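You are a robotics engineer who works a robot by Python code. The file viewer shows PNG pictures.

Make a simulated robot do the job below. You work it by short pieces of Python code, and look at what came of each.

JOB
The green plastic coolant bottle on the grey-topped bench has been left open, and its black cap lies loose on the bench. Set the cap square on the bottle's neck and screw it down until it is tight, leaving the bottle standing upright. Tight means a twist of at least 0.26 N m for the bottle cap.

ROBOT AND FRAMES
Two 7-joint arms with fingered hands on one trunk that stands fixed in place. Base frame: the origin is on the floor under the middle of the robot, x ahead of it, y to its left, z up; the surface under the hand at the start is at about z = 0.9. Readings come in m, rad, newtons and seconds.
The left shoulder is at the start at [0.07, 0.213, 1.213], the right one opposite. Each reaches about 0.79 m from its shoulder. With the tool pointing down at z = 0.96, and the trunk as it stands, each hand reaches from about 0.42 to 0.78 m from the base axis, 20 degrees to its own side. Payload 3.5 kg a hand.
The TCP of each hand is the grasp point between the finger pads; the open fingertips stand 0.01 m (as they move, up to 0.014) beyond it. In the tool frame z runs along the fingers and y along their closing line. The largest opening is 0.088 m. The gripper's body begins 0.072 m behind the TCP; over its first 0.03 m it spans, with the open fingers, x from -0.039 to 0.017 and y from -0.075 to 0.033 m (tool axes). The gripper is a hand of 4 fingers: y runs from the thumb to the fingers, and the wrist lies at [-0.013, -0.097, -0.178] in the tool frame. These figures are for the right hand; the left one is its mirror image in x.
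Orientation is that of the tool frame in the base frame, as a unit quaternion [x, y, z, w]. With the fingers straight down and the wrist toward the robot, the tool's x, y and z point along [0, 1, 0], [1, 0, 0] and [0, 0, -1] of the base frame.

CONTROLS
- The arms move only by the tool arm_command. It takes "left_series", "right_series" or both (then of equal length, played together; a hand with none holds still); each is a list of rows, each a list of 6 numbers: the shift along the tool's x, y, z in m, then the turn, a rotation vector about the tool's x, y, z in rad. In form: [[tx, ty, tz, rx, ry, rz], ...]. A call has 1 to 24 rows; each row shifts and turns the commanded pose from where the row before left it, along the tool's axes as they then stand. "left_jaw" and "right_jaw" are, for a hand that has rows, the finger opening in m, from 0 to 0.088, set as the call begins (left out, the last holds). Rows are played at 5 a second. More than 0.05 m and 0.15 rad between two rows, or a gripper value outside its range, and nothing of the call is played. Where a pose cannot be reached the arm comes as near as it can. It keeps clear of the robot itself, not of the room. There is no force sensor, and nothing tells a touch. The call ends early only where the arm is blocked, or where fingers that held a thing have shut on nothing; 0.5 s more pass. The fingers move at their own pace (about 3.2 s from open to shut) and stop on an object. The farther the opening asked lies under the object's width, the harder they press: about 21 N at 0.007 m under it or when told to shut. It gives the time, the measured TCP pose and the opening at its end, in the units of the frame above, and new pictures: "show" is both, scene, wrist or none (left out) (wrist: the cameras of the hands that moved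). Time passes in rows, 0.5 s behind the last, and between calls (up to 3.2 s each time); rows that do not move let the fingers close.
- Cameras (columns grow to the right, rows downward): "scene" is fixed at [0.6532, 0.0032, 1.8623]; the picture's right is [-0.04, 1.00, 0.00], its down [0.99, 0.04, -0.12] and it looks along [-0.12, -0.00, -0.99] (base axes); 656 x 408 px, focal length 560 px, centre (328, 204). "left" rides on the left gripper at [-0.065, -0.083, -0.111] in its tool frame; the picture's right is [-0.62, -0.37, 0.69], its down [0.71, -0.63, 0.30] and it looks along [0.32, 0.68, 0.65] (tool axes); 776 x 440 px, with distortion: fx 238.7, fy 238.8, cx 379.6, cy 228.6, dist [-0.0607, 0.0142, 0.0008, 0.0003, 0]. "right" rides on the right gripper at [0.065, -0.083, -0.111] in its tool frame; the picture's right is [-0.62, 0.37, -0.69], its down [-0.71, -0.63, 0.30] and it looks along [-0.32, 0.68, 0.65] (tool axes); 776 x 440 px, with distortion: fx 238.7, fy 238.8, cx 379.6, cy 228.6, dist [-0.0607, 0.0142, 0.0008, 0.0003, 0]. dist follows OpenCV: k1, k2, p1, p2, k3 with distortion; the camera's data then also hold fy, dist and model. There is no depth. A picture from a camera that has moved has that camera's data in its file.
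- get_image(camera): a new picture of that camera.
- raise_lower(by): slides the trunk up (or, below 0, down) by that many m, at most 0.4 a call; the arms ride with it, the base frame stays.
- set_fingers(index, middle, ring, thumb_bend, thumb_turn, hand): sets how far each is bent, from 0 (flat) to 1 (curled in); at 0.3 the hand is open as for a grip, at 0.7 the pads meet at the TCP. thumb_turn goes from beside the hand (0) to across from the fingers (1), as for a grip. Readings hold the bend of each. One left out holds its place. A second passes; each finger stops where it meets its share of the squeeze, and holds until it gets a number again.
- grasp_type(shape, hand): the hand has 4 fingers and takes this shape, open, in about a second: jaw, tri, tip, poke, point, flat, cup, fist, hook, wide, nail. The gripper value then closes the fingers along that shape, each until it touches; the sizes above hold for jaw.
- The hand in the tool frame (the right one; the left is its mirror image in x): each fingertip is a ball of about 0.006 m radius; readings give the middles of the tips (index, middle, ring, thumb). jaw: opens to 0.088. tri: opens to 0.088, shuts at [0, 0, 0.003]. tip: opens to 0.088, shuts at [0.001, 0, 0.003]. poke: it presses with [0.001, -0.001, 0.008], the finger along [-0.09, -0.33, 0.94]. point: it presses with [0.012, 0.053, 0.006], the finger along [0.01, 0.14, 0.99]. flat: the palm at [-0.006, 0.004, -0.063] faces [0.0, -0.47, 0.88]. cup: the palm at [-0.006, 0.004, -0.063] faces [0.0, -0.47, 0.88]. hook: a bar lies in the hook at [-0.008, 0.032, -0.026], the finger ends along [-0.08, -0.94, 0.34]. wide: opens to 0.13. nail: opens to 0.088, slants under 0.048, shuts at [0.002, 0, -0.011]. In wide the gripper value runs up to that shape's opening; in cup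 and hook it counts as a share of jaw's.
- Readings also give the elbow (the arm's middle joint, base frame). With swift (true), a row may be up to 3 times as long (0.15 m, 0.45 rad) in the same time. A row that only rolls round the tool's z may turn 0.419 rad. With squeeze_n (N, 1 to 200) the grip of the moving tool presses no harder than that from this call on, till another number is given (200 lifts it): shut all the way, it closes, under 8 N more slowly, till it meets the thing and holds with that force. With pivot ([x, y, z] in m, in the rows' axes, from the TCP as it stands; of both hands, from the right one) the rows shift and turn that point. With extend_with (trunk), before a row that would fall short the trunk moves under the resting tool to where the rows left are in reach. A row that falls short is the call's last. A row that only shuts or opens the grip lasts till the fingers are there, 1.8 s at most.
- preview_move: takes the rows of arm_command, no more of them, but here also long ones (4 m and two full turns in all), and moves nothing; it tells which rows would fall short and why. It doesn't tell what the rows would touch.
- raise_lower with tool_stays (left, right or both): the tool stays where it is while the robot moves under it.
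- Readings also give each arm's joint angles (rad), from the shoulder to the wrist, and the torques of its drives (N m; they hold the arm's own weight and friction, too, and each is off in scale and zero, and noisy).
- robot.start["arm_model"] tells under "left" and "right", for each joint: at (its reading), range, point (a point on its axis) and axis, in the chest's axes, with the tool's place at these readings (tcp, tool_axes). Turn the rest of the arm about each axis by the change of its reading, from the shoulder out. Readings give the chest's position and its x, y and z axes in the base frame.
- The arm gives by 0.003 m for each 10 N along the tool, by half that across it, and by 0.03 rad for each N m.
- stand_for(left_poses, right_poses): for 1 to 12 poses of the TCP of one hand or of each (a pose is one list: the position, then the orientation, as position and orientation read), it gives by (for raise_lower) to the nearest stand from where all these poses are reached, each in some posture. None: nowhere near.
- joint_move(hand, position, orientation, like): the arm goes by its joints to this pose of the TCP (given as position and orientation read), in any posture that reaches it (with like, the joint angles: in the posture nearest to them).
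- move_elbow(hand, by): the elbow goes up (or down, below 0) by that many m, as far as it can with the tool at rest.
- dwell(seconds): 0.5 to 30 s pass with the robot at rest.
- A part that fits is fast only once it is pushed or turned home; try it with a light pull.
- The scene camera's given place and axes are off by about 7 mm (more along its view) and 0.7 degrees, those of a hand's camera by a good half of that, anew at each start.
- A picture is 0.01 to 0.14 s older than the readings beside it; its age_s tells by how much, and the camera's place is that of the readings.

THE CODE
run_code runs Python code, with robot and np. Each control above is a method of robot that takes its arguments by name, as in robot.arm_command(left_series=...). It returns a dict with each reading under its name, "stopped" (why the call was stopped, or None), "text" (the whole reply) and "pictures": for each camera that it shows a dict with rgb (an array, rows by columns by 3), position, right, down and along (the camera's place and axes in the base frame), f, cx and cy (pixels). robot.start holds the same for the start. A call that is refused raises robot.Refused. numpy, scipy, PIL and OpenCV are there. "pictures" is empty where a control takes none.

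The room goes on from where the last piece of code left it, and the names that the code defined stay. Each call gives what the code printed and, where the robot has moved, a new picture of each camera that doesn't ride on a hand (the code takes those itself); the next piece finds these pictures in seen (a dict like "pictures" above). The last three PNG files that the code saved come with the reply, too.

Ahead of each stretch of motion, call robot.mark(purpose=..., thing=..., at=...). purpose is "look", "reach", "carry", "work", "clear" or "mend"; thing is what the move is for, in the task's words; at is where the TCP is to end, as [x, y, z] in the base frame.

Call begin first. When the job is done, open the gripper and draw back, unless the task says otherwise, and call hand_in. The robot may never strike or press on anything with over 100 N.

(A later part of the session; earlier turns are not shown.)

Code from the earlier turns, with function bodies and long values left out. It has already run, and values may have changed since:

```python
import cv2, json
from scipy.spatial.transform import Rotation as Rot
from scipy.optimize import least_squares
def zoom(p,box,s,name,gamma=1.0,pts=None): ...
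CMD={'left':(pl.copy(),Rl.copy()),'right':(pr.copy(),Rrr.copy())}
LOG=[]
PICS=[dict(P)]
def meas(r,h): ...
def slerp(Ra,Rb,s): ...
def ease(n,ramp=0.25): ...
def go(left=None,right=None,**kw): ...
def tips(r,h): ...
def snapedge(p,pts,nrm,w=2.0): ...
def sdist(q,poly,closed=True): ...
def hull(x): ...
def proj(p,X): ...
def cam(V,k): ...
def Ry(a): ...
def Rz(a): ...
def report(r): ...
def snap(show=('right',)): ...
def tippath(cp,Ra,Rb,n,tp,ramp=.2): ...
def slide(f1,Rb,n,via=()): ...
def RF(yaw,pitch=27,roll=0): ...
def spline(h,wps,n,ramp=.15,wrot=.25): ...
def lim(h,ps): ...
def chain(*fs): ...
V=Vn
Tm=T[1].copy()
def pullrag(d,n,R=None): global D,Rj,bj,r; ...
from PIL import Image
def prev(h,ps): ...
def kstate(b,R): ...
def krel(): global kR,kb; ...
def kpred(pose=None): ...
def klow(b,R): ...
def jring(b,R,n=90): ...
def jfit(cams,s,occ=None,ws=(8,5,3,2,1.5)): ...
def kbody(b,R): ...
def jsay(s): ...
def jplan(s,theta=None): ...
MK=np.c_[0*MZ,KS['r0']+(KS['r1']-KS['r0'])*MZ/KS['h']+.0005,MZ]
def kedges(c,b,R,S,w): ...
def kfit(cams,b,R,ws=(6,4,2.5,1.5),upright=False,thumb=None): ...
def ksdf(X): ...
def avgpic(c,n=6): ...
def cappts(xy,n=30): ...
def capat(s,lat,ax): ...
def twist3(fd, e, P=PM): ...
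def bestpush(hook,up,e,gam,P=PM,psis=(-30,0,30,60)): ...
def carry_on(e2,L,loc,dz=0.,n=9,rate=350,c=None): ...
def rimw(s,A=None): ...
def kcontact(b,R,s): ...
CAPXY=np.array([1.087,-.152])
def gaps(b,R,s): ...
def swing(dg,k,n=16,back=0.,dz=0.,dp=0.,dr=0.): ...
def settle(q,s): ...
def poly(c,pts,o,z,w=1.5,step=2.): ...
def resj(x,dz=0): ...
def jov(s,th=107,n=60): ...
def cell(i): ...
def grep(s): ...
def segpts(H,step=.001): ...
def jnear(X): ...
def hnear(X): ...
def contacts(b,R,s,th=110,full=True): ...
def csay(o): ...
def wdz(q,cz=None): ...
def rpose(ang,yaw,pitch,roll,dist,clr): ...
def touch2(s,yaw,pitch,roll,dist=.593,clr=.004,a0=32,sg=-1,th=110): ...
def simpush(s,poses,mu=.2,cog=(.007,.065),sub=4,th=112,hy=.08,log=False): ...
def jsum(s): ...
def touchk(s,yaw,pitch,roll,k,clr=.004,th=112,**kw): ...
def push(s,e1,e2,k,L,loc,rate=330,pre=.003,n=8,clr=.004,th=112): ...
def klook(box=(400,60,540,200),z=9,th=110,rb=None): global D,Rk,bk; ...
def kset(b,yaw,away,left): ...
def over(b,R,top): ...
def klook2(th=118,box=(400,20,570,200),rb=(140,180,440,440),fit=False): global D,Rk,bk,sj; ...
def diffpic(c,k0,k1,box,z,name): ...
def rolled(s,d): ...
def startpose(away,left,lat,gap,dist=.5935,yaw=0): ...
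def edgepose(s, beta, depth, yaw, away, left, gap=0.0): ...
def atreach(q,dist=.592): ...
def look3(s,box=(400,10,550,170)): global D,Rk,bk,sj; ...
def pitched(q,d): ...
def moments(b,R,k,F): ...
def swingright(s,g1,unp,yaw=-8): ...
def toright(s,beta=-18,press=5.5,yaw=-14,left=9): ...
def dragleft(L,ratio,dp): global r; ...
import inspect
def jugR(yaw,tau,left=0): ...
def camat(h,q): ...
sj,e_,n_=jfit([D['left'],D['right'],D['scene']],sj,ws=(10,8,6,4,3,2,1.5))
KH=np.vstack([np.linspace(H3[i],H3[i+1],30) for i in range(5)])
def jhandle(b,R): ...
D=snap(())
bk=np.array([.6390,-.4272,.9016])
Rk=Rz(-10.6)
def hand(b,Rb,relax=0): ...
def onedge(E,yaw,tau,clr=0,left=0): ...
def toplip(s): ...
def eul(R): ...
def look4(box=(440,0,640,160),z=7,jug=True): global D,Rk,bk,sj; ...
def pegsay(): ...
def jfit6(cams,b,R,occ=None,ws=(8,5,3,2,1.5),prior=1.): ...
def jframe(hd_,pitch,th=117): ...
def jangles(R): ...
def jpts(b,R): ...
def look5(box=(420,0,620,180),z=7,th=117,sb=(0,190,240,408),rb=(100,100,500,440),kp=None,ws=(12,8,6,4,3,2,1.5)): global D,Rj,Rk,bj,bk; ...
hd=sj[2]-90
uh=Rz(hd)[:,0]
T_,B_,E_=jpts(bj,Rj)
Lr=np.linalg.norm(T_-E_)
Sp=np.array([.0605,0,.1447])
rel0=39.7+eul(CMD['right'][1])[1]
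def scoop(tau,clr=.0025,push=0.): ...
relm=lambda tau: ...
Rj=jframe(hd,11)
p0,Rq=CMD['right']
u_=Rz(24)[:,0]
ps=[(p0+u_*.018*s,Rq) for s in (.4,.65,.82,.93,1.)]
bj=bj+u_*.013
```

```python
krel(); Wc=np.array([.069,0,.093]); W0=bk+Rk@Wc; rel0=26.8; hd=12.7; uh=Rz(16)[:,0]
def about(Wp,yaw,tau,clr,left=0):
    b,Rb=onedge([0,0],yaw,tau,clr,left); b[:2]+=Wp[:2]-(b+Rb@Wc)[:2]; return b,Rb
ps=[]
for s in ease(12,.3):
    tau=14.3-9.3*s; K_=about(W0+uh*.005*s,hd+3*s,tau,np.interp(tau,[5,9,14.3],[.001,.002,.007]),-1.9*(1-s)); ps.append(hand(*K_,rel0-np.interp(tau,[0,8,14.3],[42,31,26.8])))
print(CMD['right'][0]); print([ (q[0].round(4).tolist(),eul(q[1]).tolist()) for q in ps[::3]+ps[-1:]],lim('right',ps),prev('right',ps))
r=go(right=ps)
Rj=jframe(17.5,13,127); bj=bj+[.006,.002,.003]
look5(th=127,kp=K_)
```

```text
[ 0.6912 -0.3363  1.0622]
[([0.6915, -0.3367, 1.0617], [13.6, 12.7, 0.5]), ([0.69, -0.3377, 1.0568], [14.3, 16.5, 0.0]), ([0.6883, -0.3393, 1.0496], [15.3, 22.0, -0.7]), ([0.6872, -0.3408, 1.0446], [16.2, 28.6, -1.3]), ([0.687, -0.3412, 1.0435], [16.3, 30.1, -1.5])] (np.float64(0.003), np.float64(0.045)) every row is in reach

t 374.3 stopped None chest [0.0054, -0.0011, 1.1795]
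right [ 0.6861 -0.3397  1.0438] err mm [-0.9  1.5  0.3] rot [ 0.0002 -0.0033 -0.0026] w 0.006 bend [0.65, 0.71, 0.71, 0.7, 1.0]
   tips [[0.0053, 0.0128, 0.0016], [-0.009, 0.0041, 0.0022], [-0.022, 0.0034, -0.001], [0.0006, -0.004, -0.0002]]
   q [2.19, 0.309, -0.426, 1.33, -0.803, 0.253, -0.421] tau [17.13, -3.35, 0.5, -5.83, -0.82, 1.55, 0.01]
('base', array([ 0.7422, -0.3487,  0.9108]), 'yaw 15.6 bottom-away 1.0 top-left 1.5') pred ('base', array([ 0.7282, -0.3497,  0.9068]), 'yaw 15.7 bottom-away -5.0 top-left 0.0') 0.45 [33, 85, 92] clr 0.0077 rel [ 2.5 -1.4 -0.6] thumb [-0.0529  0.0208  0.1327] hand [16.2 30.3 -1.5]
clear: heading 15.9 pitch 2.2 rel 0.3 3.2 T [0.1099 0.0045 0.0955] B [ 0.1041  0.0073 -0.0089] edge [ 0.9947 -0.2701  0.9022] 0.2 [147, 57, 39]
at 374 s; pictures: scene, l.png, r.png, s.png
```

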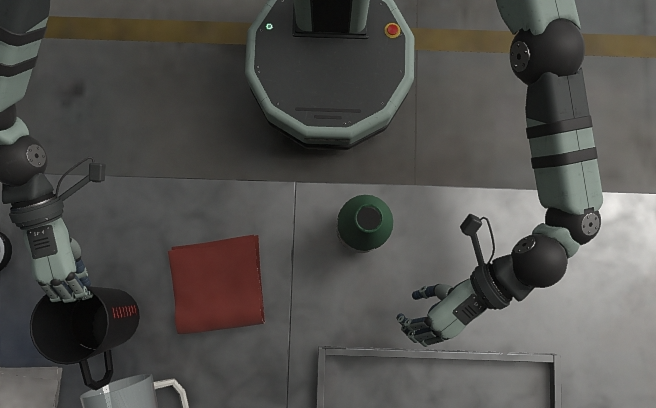

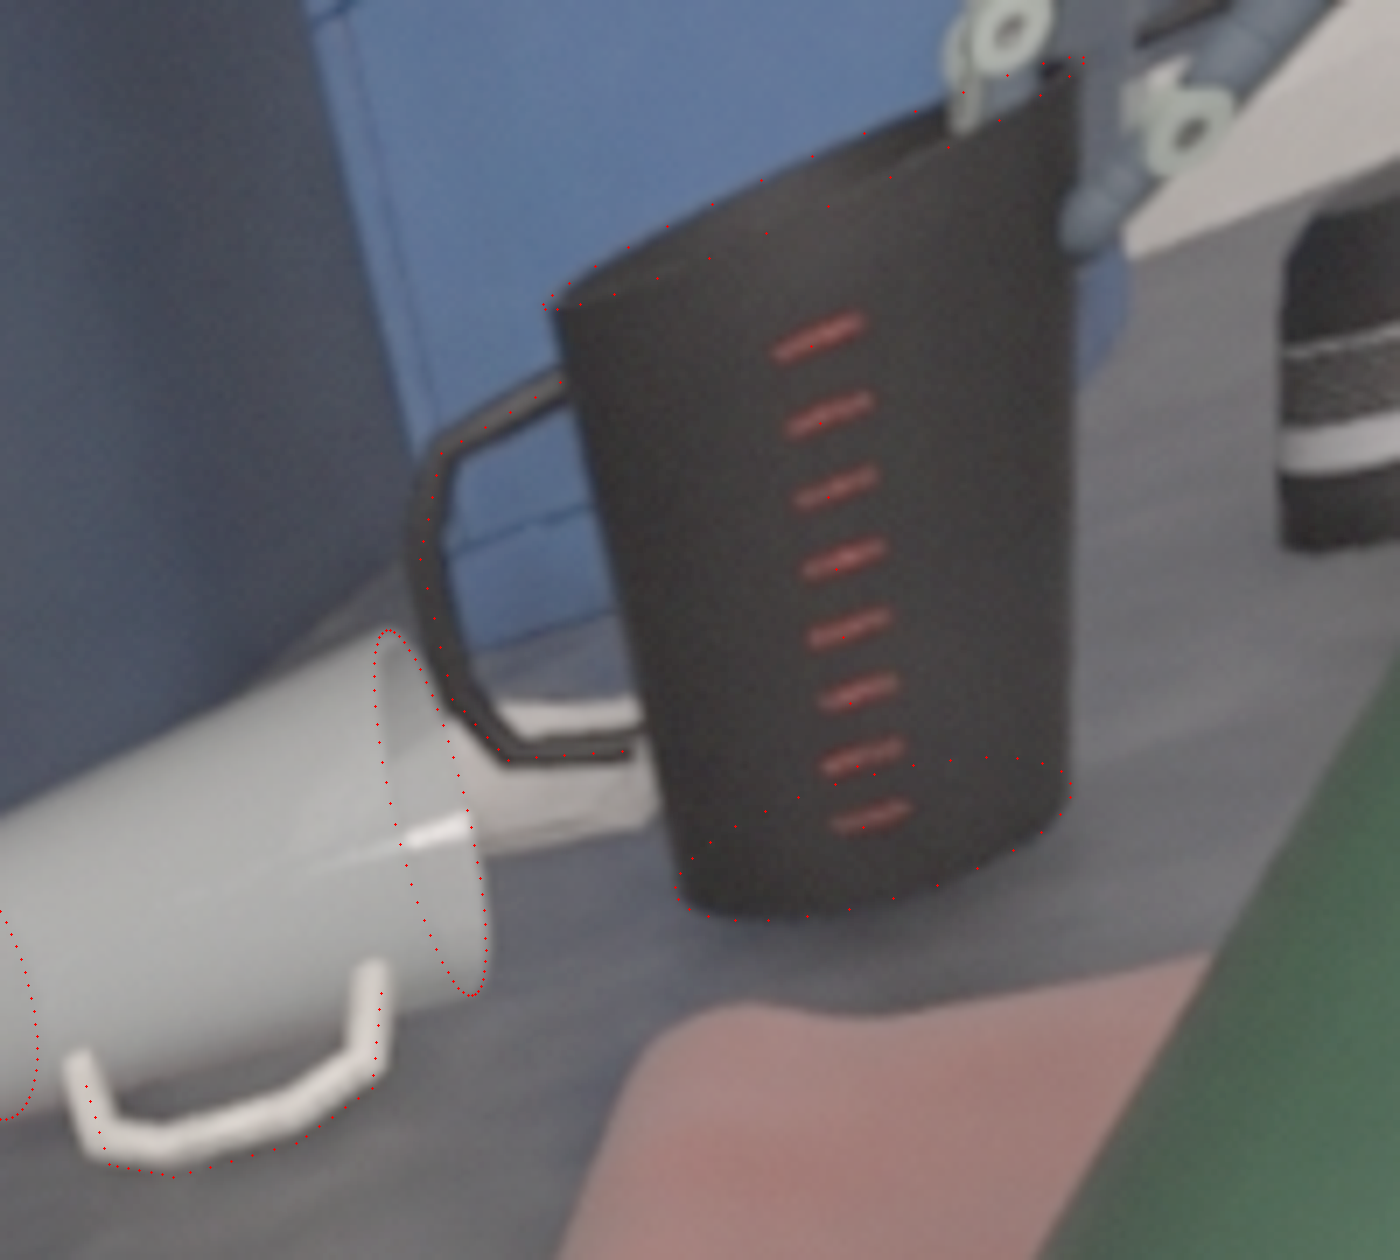

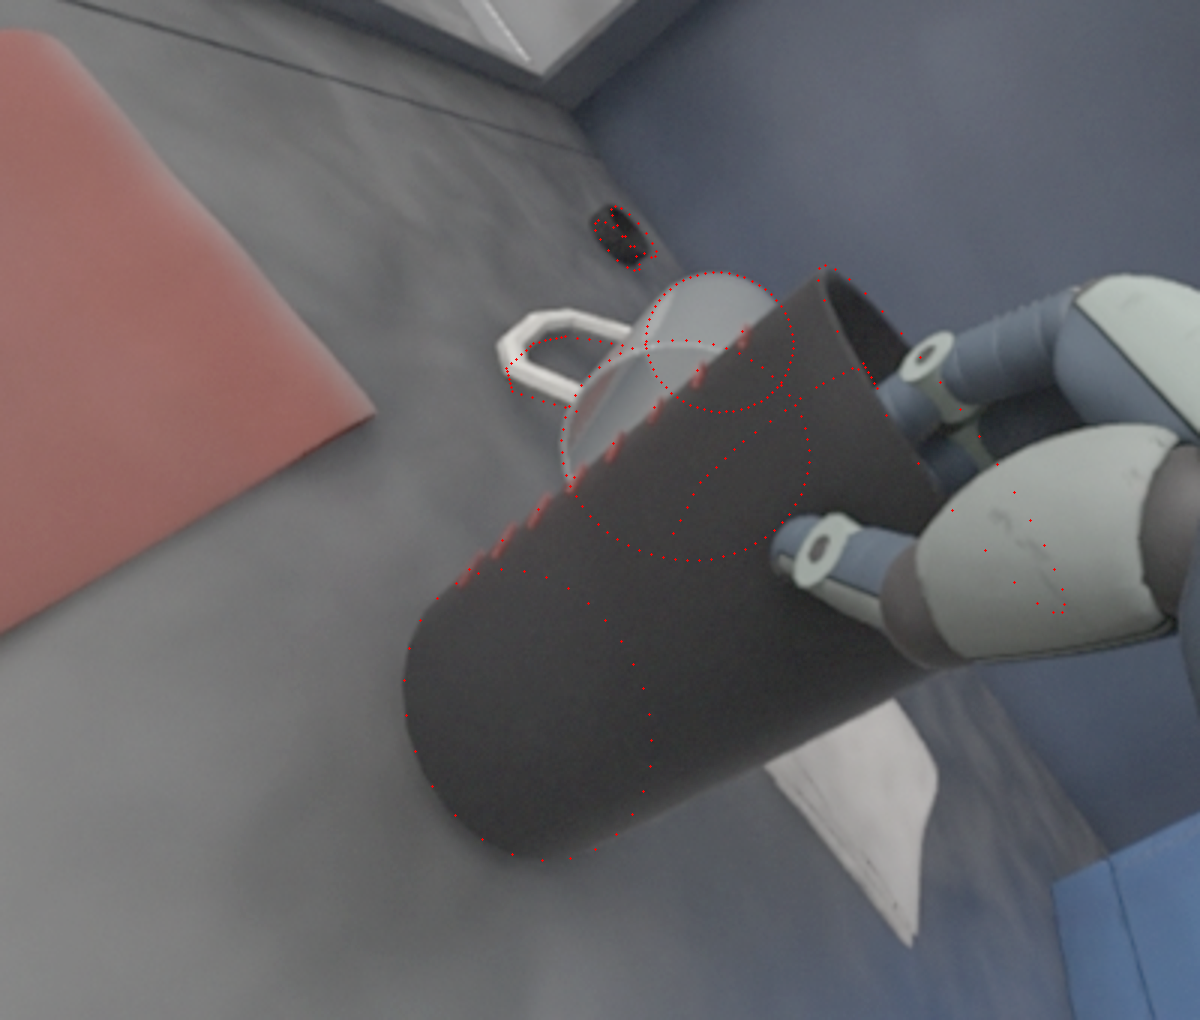

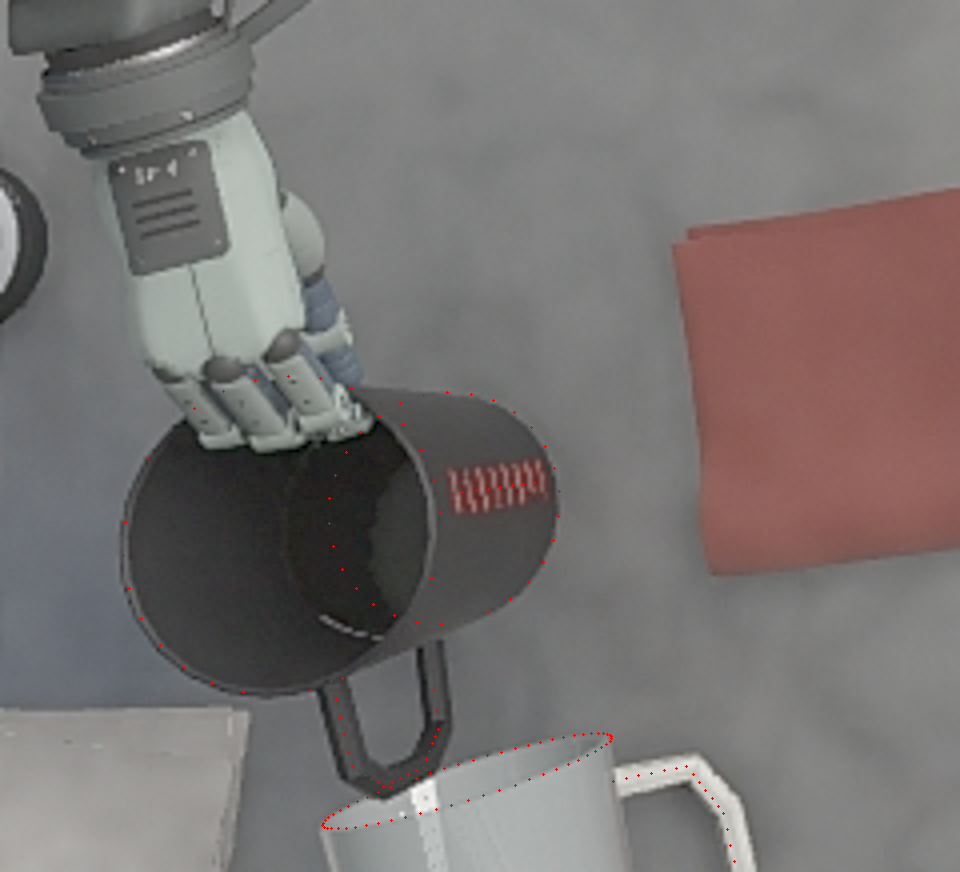

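```python
sj,e_,n_=jfit([D['left'],D['right'],D['scene']],[.996,-.27,106],occ=kbody(bk,Rk),ws=(8,6,4,3,2,1.5)); print(jsay(sj),e_,n_); krel()
def montage(ks,c,name,centre=(.97,-.17,.92),half=(110,80),cols=6,z=1.2):
    ims=[]
    for k in ks:
        if c not in PICS[k]: continue
        p_=cam(V,(k,c)); u=proj(p_,np.array(centre))[0]; u=np.clip(u,half,np.array(p_['rgb'].shape[1::-1])-half).astype(int)
        im=zoom(p_,(u[0]-half[0],u[1]-half[1],u[0]+half[0],u[1]+half[1]),1,None,.55); im=cv2.resize(im,None,fx=z,fy=z); cv2.putText(im,str(k),(3,18),0,.6,(255,255,0),2); ims.append(im)
    ims+=[ims[0]*0]*(-len(ims)%cols); Image.fromarray(np.vstack([np.hstack(ims[i:i+cols]) for i in range(0,len(ims),cols)])).save(name)
montage(range(8,38),'left','m1.png'); montage(range(38,68),'left','m2.png'); montage(range(68,128,2),'left','m3.png')
```

```text
('base', array([ 0.9968, -0.2695]), 'gam 106.2', 'mouth', array([ 0.8432, -0.314 ]), 'near rim', array([ 0.8583, -0.3662])) 0.4 [143, 54, 39]
at 374 s; pictures: m1.png, m2.png, m3.png
```

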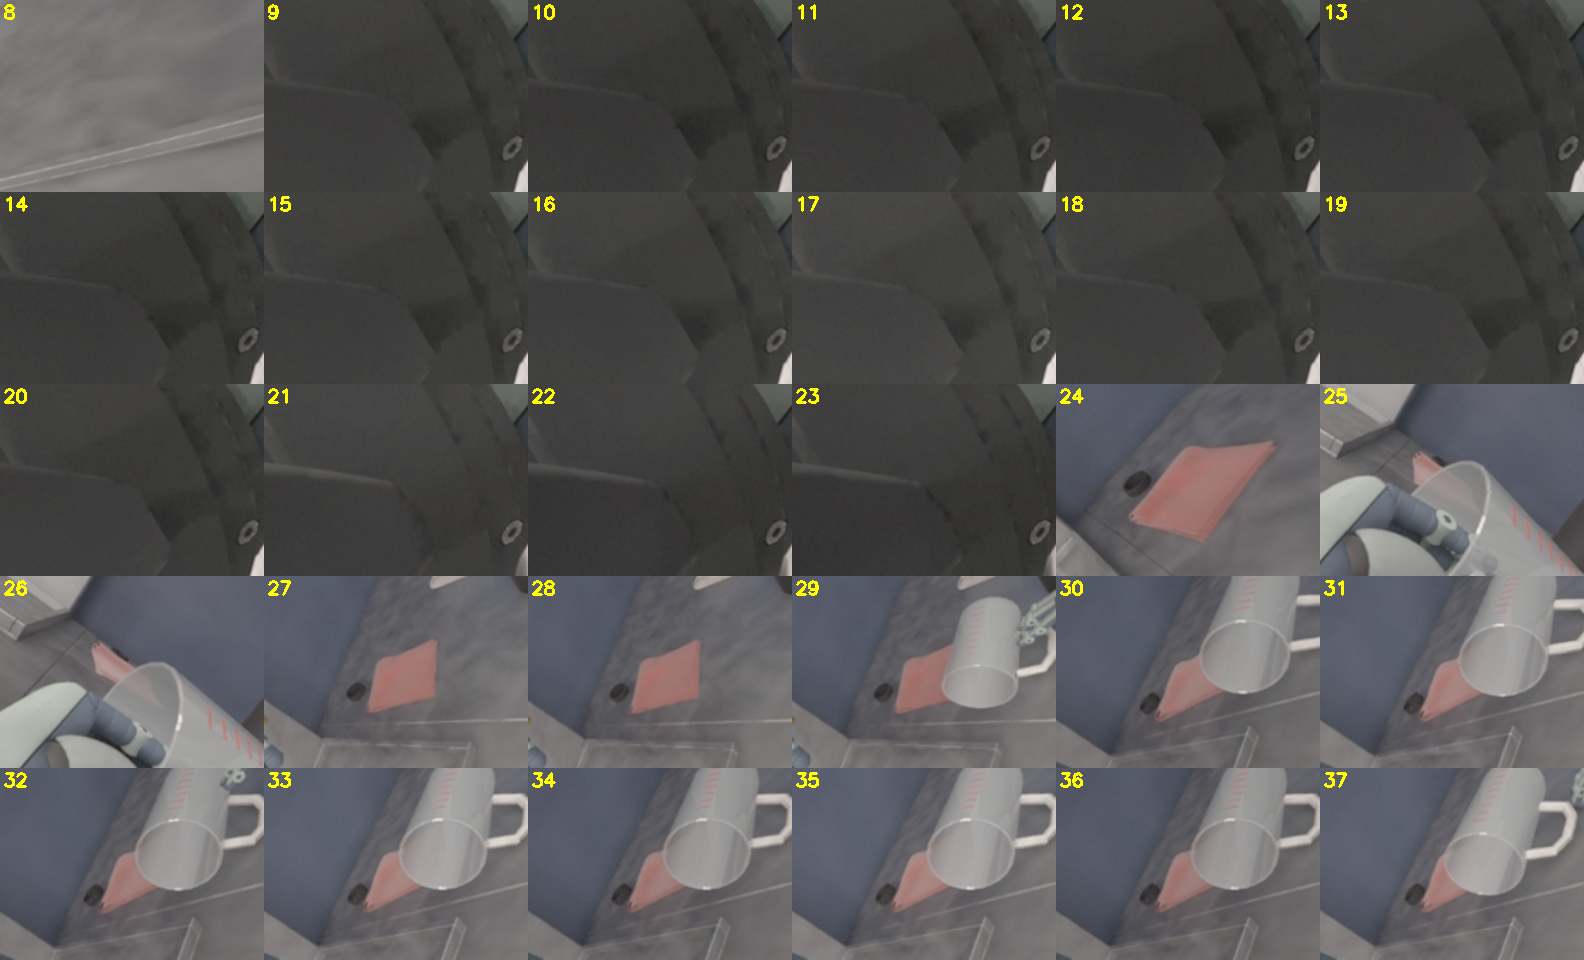

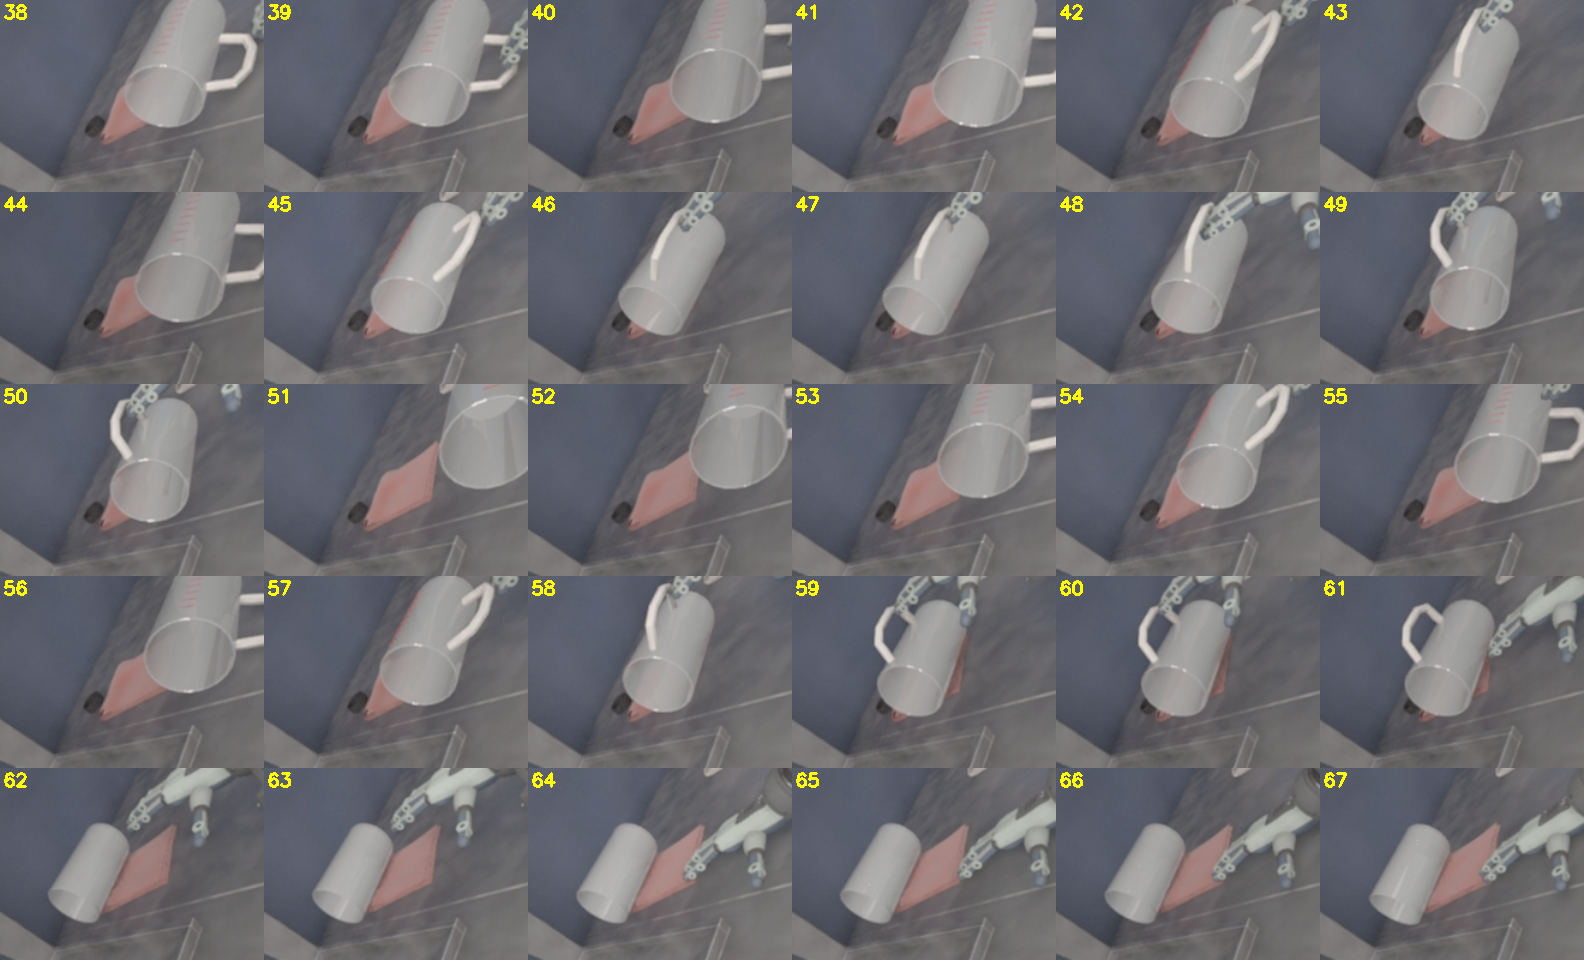

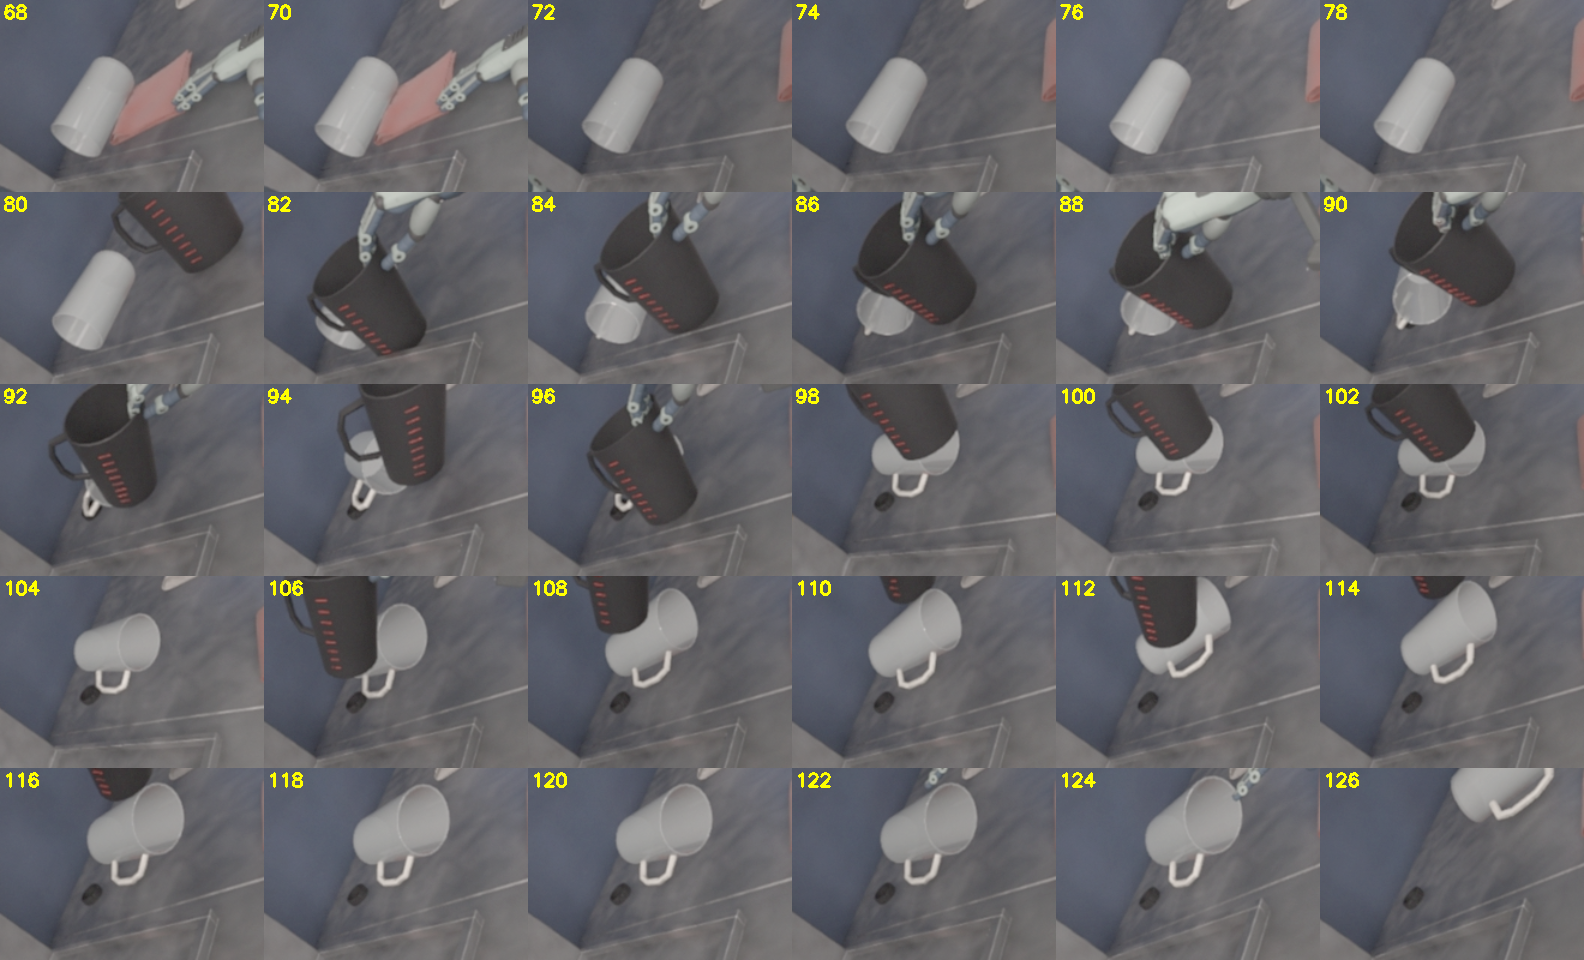

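```python
krel(); Ck=np.array([.570,-.420]); b0_=bk.copy(); R0_=Rk.copy()
ps=[]
for s in ease(20,.25):
    xy=b0_[:2]+(Ck-b0_[:2])*np.array([s,s**1.5]); Rb=slerp(R0_,Rz(-45),s**1.3); b=np.r_[xy,.9]; b[2]+=np.interp(s,[0,.9,1],[.008,.006,.002])-klow(b,Rb); ps.append(hand(b,Rb))
ps+=[(ps[-1][0]+[0,0,-d],ps[-1][1]) for d in (.002,.003)]
print(lim('right',ps),prev('right',ps),ps[-1][0],eul(ps[-1][1]))
robot.mark(purpose='mend',thing='black jug, set aside',at=ps[-1][0].tolist())
r=go(right=ps)
D=snap(()); bk,Rk,e_,n_=kfit([D['right'],D['scene']],*kpred(),ws=(12,8,6,4,3,2.5),thumb=tips(LOG[-1],'right')[3]); print(kstate(bk,Rk),e_,n_,klow(bk,Rk))
P_=np.vstack([jov(sj,117),kbody(bk,Rk),bk+KH[::6]@Rk.T,bk+MK@Rk.T]); zoom(D['right'],(0,0,776,440),2,'r.png',.55,proj(D['right'],P_))
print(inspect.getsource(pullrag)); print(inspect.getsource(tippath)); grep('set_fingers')
```

```text
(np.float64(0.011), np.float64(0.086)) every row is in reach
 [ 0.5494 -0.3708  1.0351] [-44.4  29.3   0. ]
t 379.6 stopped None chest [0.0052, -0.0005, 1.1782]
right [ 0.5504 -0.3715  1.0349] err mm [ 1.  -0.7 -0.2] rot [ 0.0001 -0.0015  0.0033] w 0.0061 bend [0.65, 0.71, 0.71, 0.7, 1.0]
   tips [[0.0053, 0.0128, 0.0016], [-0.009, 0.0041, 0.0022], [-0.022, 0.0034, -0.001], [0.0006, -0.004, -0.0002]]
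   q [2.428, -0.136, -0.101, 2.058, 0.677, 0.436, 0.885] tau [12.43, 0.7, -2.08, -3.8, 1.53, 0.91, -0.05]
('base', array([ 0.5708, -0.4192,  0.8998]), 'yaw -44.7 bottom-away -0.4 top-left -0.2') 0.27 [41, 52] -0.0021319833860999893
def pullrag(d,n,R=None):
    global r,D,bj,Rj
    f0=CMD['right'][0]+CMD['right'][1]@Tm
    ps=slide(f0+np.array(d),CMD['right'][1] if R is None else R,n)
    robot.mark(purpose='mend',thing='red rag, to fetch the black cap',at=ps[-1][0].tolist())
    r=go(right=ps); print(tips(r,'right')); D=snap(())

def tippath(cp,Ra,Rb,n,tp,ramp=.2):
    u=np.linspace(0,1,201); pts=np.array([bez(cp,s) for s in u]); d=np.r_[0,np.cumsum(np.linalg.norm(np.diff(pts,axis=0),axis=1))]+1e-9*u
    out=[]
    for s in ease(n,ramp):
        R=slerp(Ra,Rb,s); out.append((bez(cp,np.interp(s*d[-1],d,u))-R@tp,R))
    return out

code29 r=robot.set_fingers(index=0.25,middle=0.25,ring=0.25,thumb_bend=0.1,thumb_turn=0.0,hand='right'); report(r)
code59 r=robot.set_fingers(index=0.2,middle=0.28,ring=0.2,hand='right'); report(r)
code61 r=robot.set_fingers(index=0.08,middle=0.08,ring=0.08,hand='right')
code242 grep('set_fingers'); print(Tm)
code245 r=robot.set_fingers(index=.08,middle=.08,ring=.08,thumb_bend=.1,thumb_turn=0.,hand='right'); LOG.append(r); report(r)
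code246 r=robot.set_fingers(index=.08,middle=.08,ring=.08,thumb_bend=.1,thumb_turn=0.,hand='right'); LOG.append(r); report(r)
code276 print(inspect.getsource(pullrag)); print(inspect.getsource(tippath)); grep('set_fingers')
at 380 s; pictures: scene, r.png
```

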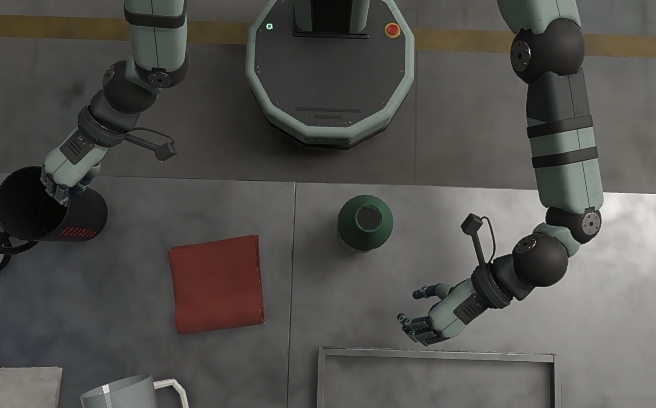

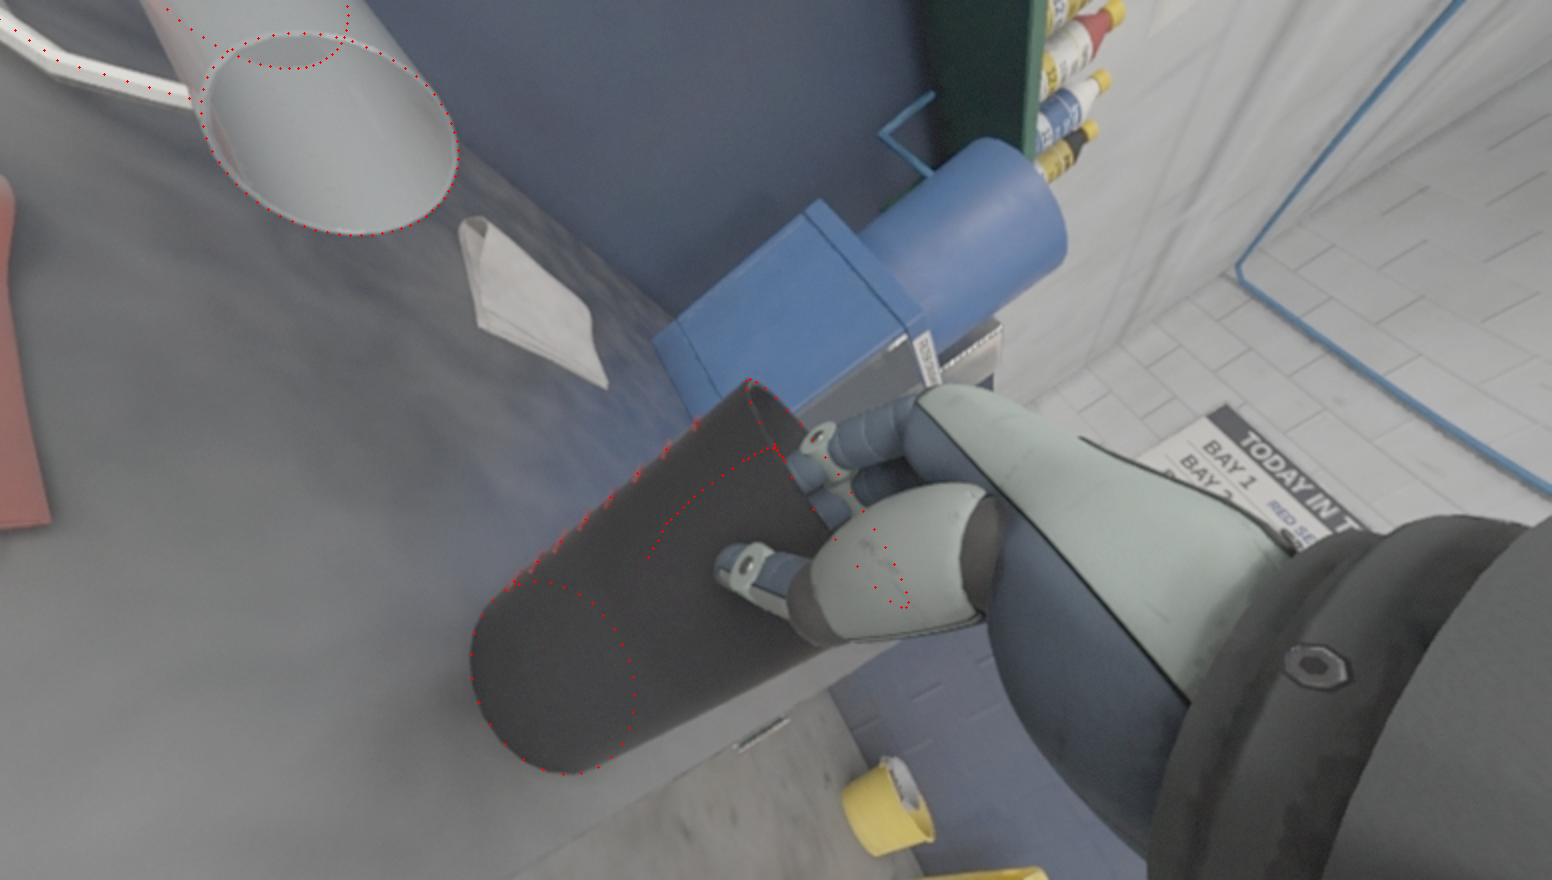

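```python
p0,Rq=CMD['right']
robot.mark(purpose='mend',thing='red rag, to fetch the black cap',at=[.60,-.17,.92])
ps=[(p0,Rq)]*4+spline('right',[(p0+[-.002,.002,.05],Rq),(np.array([.54,-.29,1.09]),RF(-25,28,2)),(np.array([.575,-.19,.99]),RF(-6,26,6))],16,ramp=.15,wrot=.15)
print(lim('right',ps),prev('right',ps))
r=go(right=ps,right_jaw=0.032)
r=robot.set_fingers(index=.08,middle=.08,ring=.08,thumb_bend=.1,thumb_turn=0.,hand='right'); LOG.append(r); report(r)
D=snap(()); bk,Rk,e_,n_=kfit([D['scene']],np.r_[bk[:2],.9016],Rz(-44.7),upright=True); print(kstate(bk,Rk),e_,n_)
zoom(D['right'],(0,0,776,440),2,'r.png',.55)
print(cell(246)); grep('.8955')
```

```text
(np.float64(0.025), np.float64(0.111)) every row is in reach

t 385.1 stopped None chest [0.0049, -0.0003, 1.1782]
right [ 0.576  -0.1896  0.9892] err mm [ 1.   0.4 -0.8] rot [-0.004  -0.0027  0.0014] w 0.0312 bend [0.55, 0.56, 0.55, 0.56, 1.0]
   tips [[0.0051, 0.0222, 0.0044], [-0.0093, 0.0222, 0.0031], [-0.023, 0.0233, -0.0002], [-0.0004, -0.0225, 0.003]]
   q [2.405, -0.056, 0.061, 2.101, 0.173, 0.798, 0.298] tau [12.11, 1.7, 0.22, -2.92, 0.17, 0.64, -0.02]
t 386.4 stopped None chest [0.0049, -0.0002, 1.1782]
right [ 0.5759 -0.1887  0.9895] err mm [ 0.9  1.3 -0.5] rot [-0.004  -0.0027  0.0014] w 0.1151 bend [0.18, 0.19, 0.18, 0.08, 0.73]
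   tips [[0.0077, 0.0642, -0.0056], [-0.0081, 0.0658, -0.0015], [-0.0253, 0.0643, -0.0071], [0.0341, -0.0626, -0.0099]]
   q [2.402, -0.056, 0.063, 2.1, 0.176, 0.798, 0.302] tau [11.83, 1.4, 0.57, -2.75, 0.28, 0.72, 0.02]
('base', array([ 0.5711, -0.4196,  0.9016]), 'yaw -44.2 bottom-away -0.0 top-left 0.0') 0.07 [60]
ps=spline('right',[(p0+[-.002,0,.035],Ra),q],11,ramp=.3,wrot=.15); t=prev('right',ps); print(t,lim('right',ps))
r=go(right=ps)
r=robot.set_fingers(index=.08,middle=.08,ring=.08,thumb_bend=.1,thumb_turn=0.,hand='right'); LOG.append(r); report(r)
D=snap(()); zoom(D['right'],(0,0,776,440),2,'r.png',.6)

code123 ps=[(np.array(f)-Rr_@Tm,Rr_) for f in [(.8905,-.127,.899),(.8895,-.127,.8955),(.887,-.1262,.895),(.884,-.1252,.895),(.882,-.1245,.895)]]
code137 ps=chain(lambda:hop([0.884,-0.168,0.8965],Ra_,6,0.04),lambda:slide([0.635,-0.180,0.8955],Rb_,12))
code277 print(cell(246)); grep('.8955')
at 386 s; pictures: scene, r.png
```

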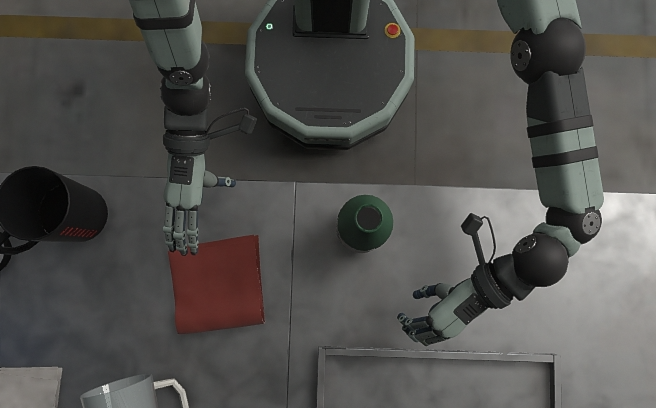

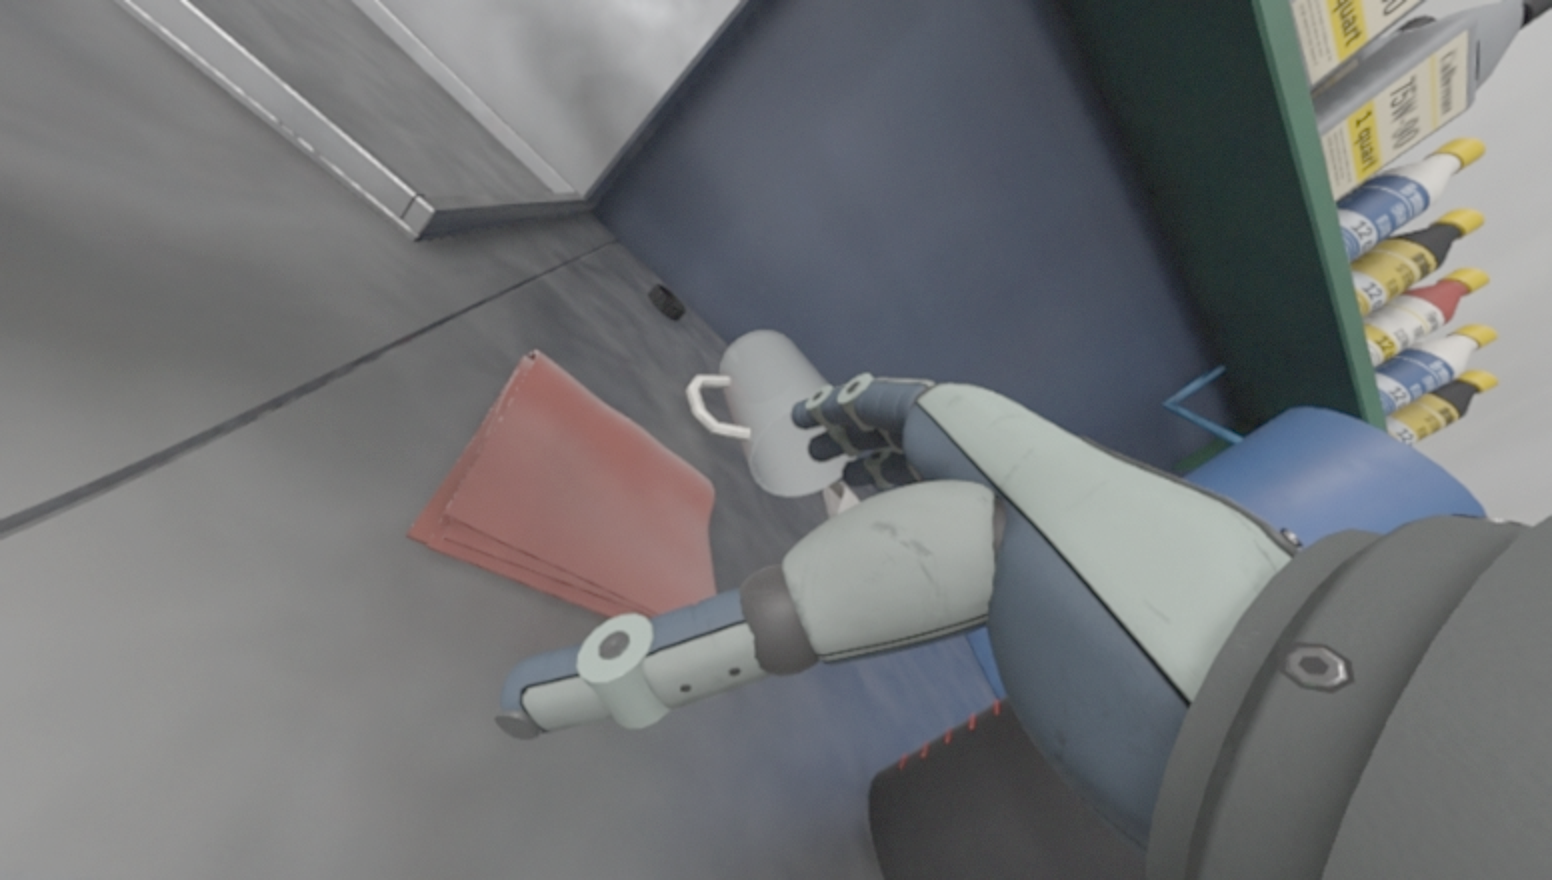

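```python
g=robot.get_image(camera='right'); print(g.get('right_bend'),g.get('time_s'))
p,R=CMD['right']; f0=p+R@Tm; Rr=RF(-2,22,6)
ps=chain(lambda:tippath([f0,np.array([.664,-.17,.96]),np.array([.668,-.168,.897])],R,Rr,8,Tm,.3),lambda:slide([.573,-.111,.8965],Rr,10))
ps+=[(ps[-1][0]+[0,0,.012],Rr),(ps[-1][0]+[.003,-.003,.03],Rr)]
print(lim('right',ps),prev('right',ps))
if g['right_bend'][4]<.1:
    robot.mark(purpose='mend',thing='red rag, to fetch the black cap',at=ps[-1][0].tolist())
    r=go(right=ps); D=snap(()); zoom(D['scene'],(100,140,420,380),4,'s.png',.7); zoom(D['left'],(0,0,776,440),2,'l.png',.6)
```

```text
None None
(np.float64(0.024), np.float64(0.018)) every row is in reach

Traceback (most recent call last):
  File "code278", line 6, in <module>
    if g['right_bend'][4]<.1:
       ~^^^^^^^^^^^^^^
KeyError: 'right_bend'
at 386 s; pictures: scene
```

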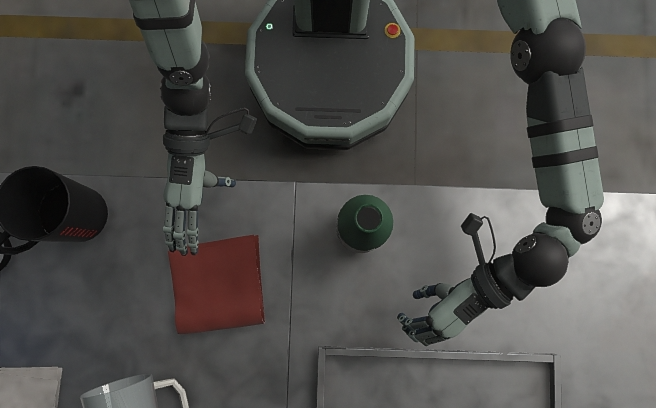

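```python
for l in LOG[-30:]: print(l.get('time_s'),l['right_bend'])
```

```text
308.9 [0.63, 0.7, 0.7, 0.7, 1.0]
310.4 [0.63, 0.7, 0.7, 0.7, 1.0]
311.3 [0.63, 0.7, 0.7, 0.7, 1.0]
311.9 [0.63, 0.7, 0.7, 0.7, 1.0]
312.5 [0.63, 0.7, 0.7, 0.7, 1.0]
315.4 [0.54, 0.54, 0.53, 0.52, 1.0]
318.8 [0.54, 0.54, 0.53, 0.52, 1.0]
320.1 [0.18, 0.18, 0.17, 0.16, 0.74]
323.9 [0.07, 0.08, 0.08, 0.13, 0.0]
327.2 [0.07, 0.08, 0.08, 0.1, 0.0]
328.4 [0.07, 0.08, 0.08, 0.09, 0.0]
330.5 [0.04, 0.07, 0.07, 0.08, 0.0]
335.1 [0.08, 0.07, 0.1, 0.07, 0.01]
337.3 [0.08, 0.07, 0.09, 0.07, 0.01]
341.4 [0.08, 0.08, 0.09, 0.07, 0.01]
343.7 [0.09, 0.08, 0.1, 0.06, 0.01]
347.6 [0.09, 0.08, 0.1, 0.06, 0.01]
352.2 [0.54, 0.54, 0.54, 0.55, 1.0]
354.0 [0.6, 0.7, 0.69, 0.68, 1.0]
354.9 [0.62, 0.7, 0.7, 0.69, 1.0]
359.2 [0.66, 0.7, 0.71, 0.71, 1.0]
362.8 [0.66, 0.71, 0.71, 0.7, 1.0]
364.6 [0.66, 0.71, 0.71, 0.7, 1.0]
366.4 [0.66, 0.71, 0.71, 0.7, 1.0]
370.3 [0.66, 0.71, 0.71, 0.71, 1.0]
371.5 [0.66, 0.71, 0.71, 0.71, 1.0]
374.3 [0.65, 0.71, 0.71, 0.7, 1.0]
379.6 [0.65, 0.71, 0.71, 0.7, 1.0]
385.1 [0.55, 0.56, 0.55, 0.56, 1.0]
386.4 [0.18, 0.19, 0.18, 0.08, 0.73]
at 386 s; pictures: none, as the robot has not moved
```

```python
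p,R=CMD['right']; f0=p+R@Tm; Rr=RF(-2,22,6)
robot.mark(purpose='mend',thing='red rag, to fetch the black cap',at=(np.array([.573,-.111,.8965])-Rr@Tm).tolist())
r=go(right=tippath([f0,np.array([.664,-.17,.99]),np.array([.667,-.168,.945])],R,Rr,9,Tm,.3))
if r['right_bend'][4]<.3:
    ps=chain(lambda:slide([.668,-.168,.897],Rr,5),lambda:slide([.573,-.111,.8965],Rr,10))
    ps+=[(ps[-1][0]+[0,0,.012],Rr),(ps[-1][0]+[.003,-.003,.035],Rr)]
    r=go(right=ps); D=snap(()); zoom(D['scene'],(100,140,420,380),4,'s.png',.7); zoom(D['right'],(0,0,776,440),2,'r.png',.6)
```

```text
t 388.7 stopped None chest [0.0051, -0.0001, 1.1782]
right [ 0.5965 -0.1535  0.9063] err mm [-0.4 -0.8 -2.5] rot [ 0.0033 -0.0017 -0.0019] w 0.1322 bend [0.08, 0.08, 0.08, 0.18, 0.06]
   tips [[0.0085, 0.0732, -0.0124], [-0.0088, 0.0803, -0.0079], [-0.0261, 0.0743, -0.0129], [0.0904, -0.0378, -0.0671]]
   q [2.138, -0.098, 0.077, 1.876, 0.126, 0.775, 0.251] tau [13.11, 1.03, 0.57, -2.75, 0.23, 0.77, 0.1]
t 392.6 stopped None chest [0.0032, 0.0001, 1.1762]
right [ 0.5072 -0.0992  0.8951] err mm [ 1.3 -0.5 -0.2] rot [ 0.0016 -0.0034 -0.0009] w 0.135 bend [0.07, 0.08, 0.08, 0.12, 0.0]
   tips [[0.0082, 0.0735, -0.0124], [-0.0088, 0.0803, -0.0079], [-0.0261, 0.0743, -0.0129], [0.0913, -0.0353, -0.0731]]
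   q [2.059, -0.082, 0.485, 2.129, 0.86, 0.995, 0.684] tau [12.26, 2.55, 1.98, -1.44, 0.55, 0.55, 0.06]
at 393 s; pictures: scene, s.png, r.png
```

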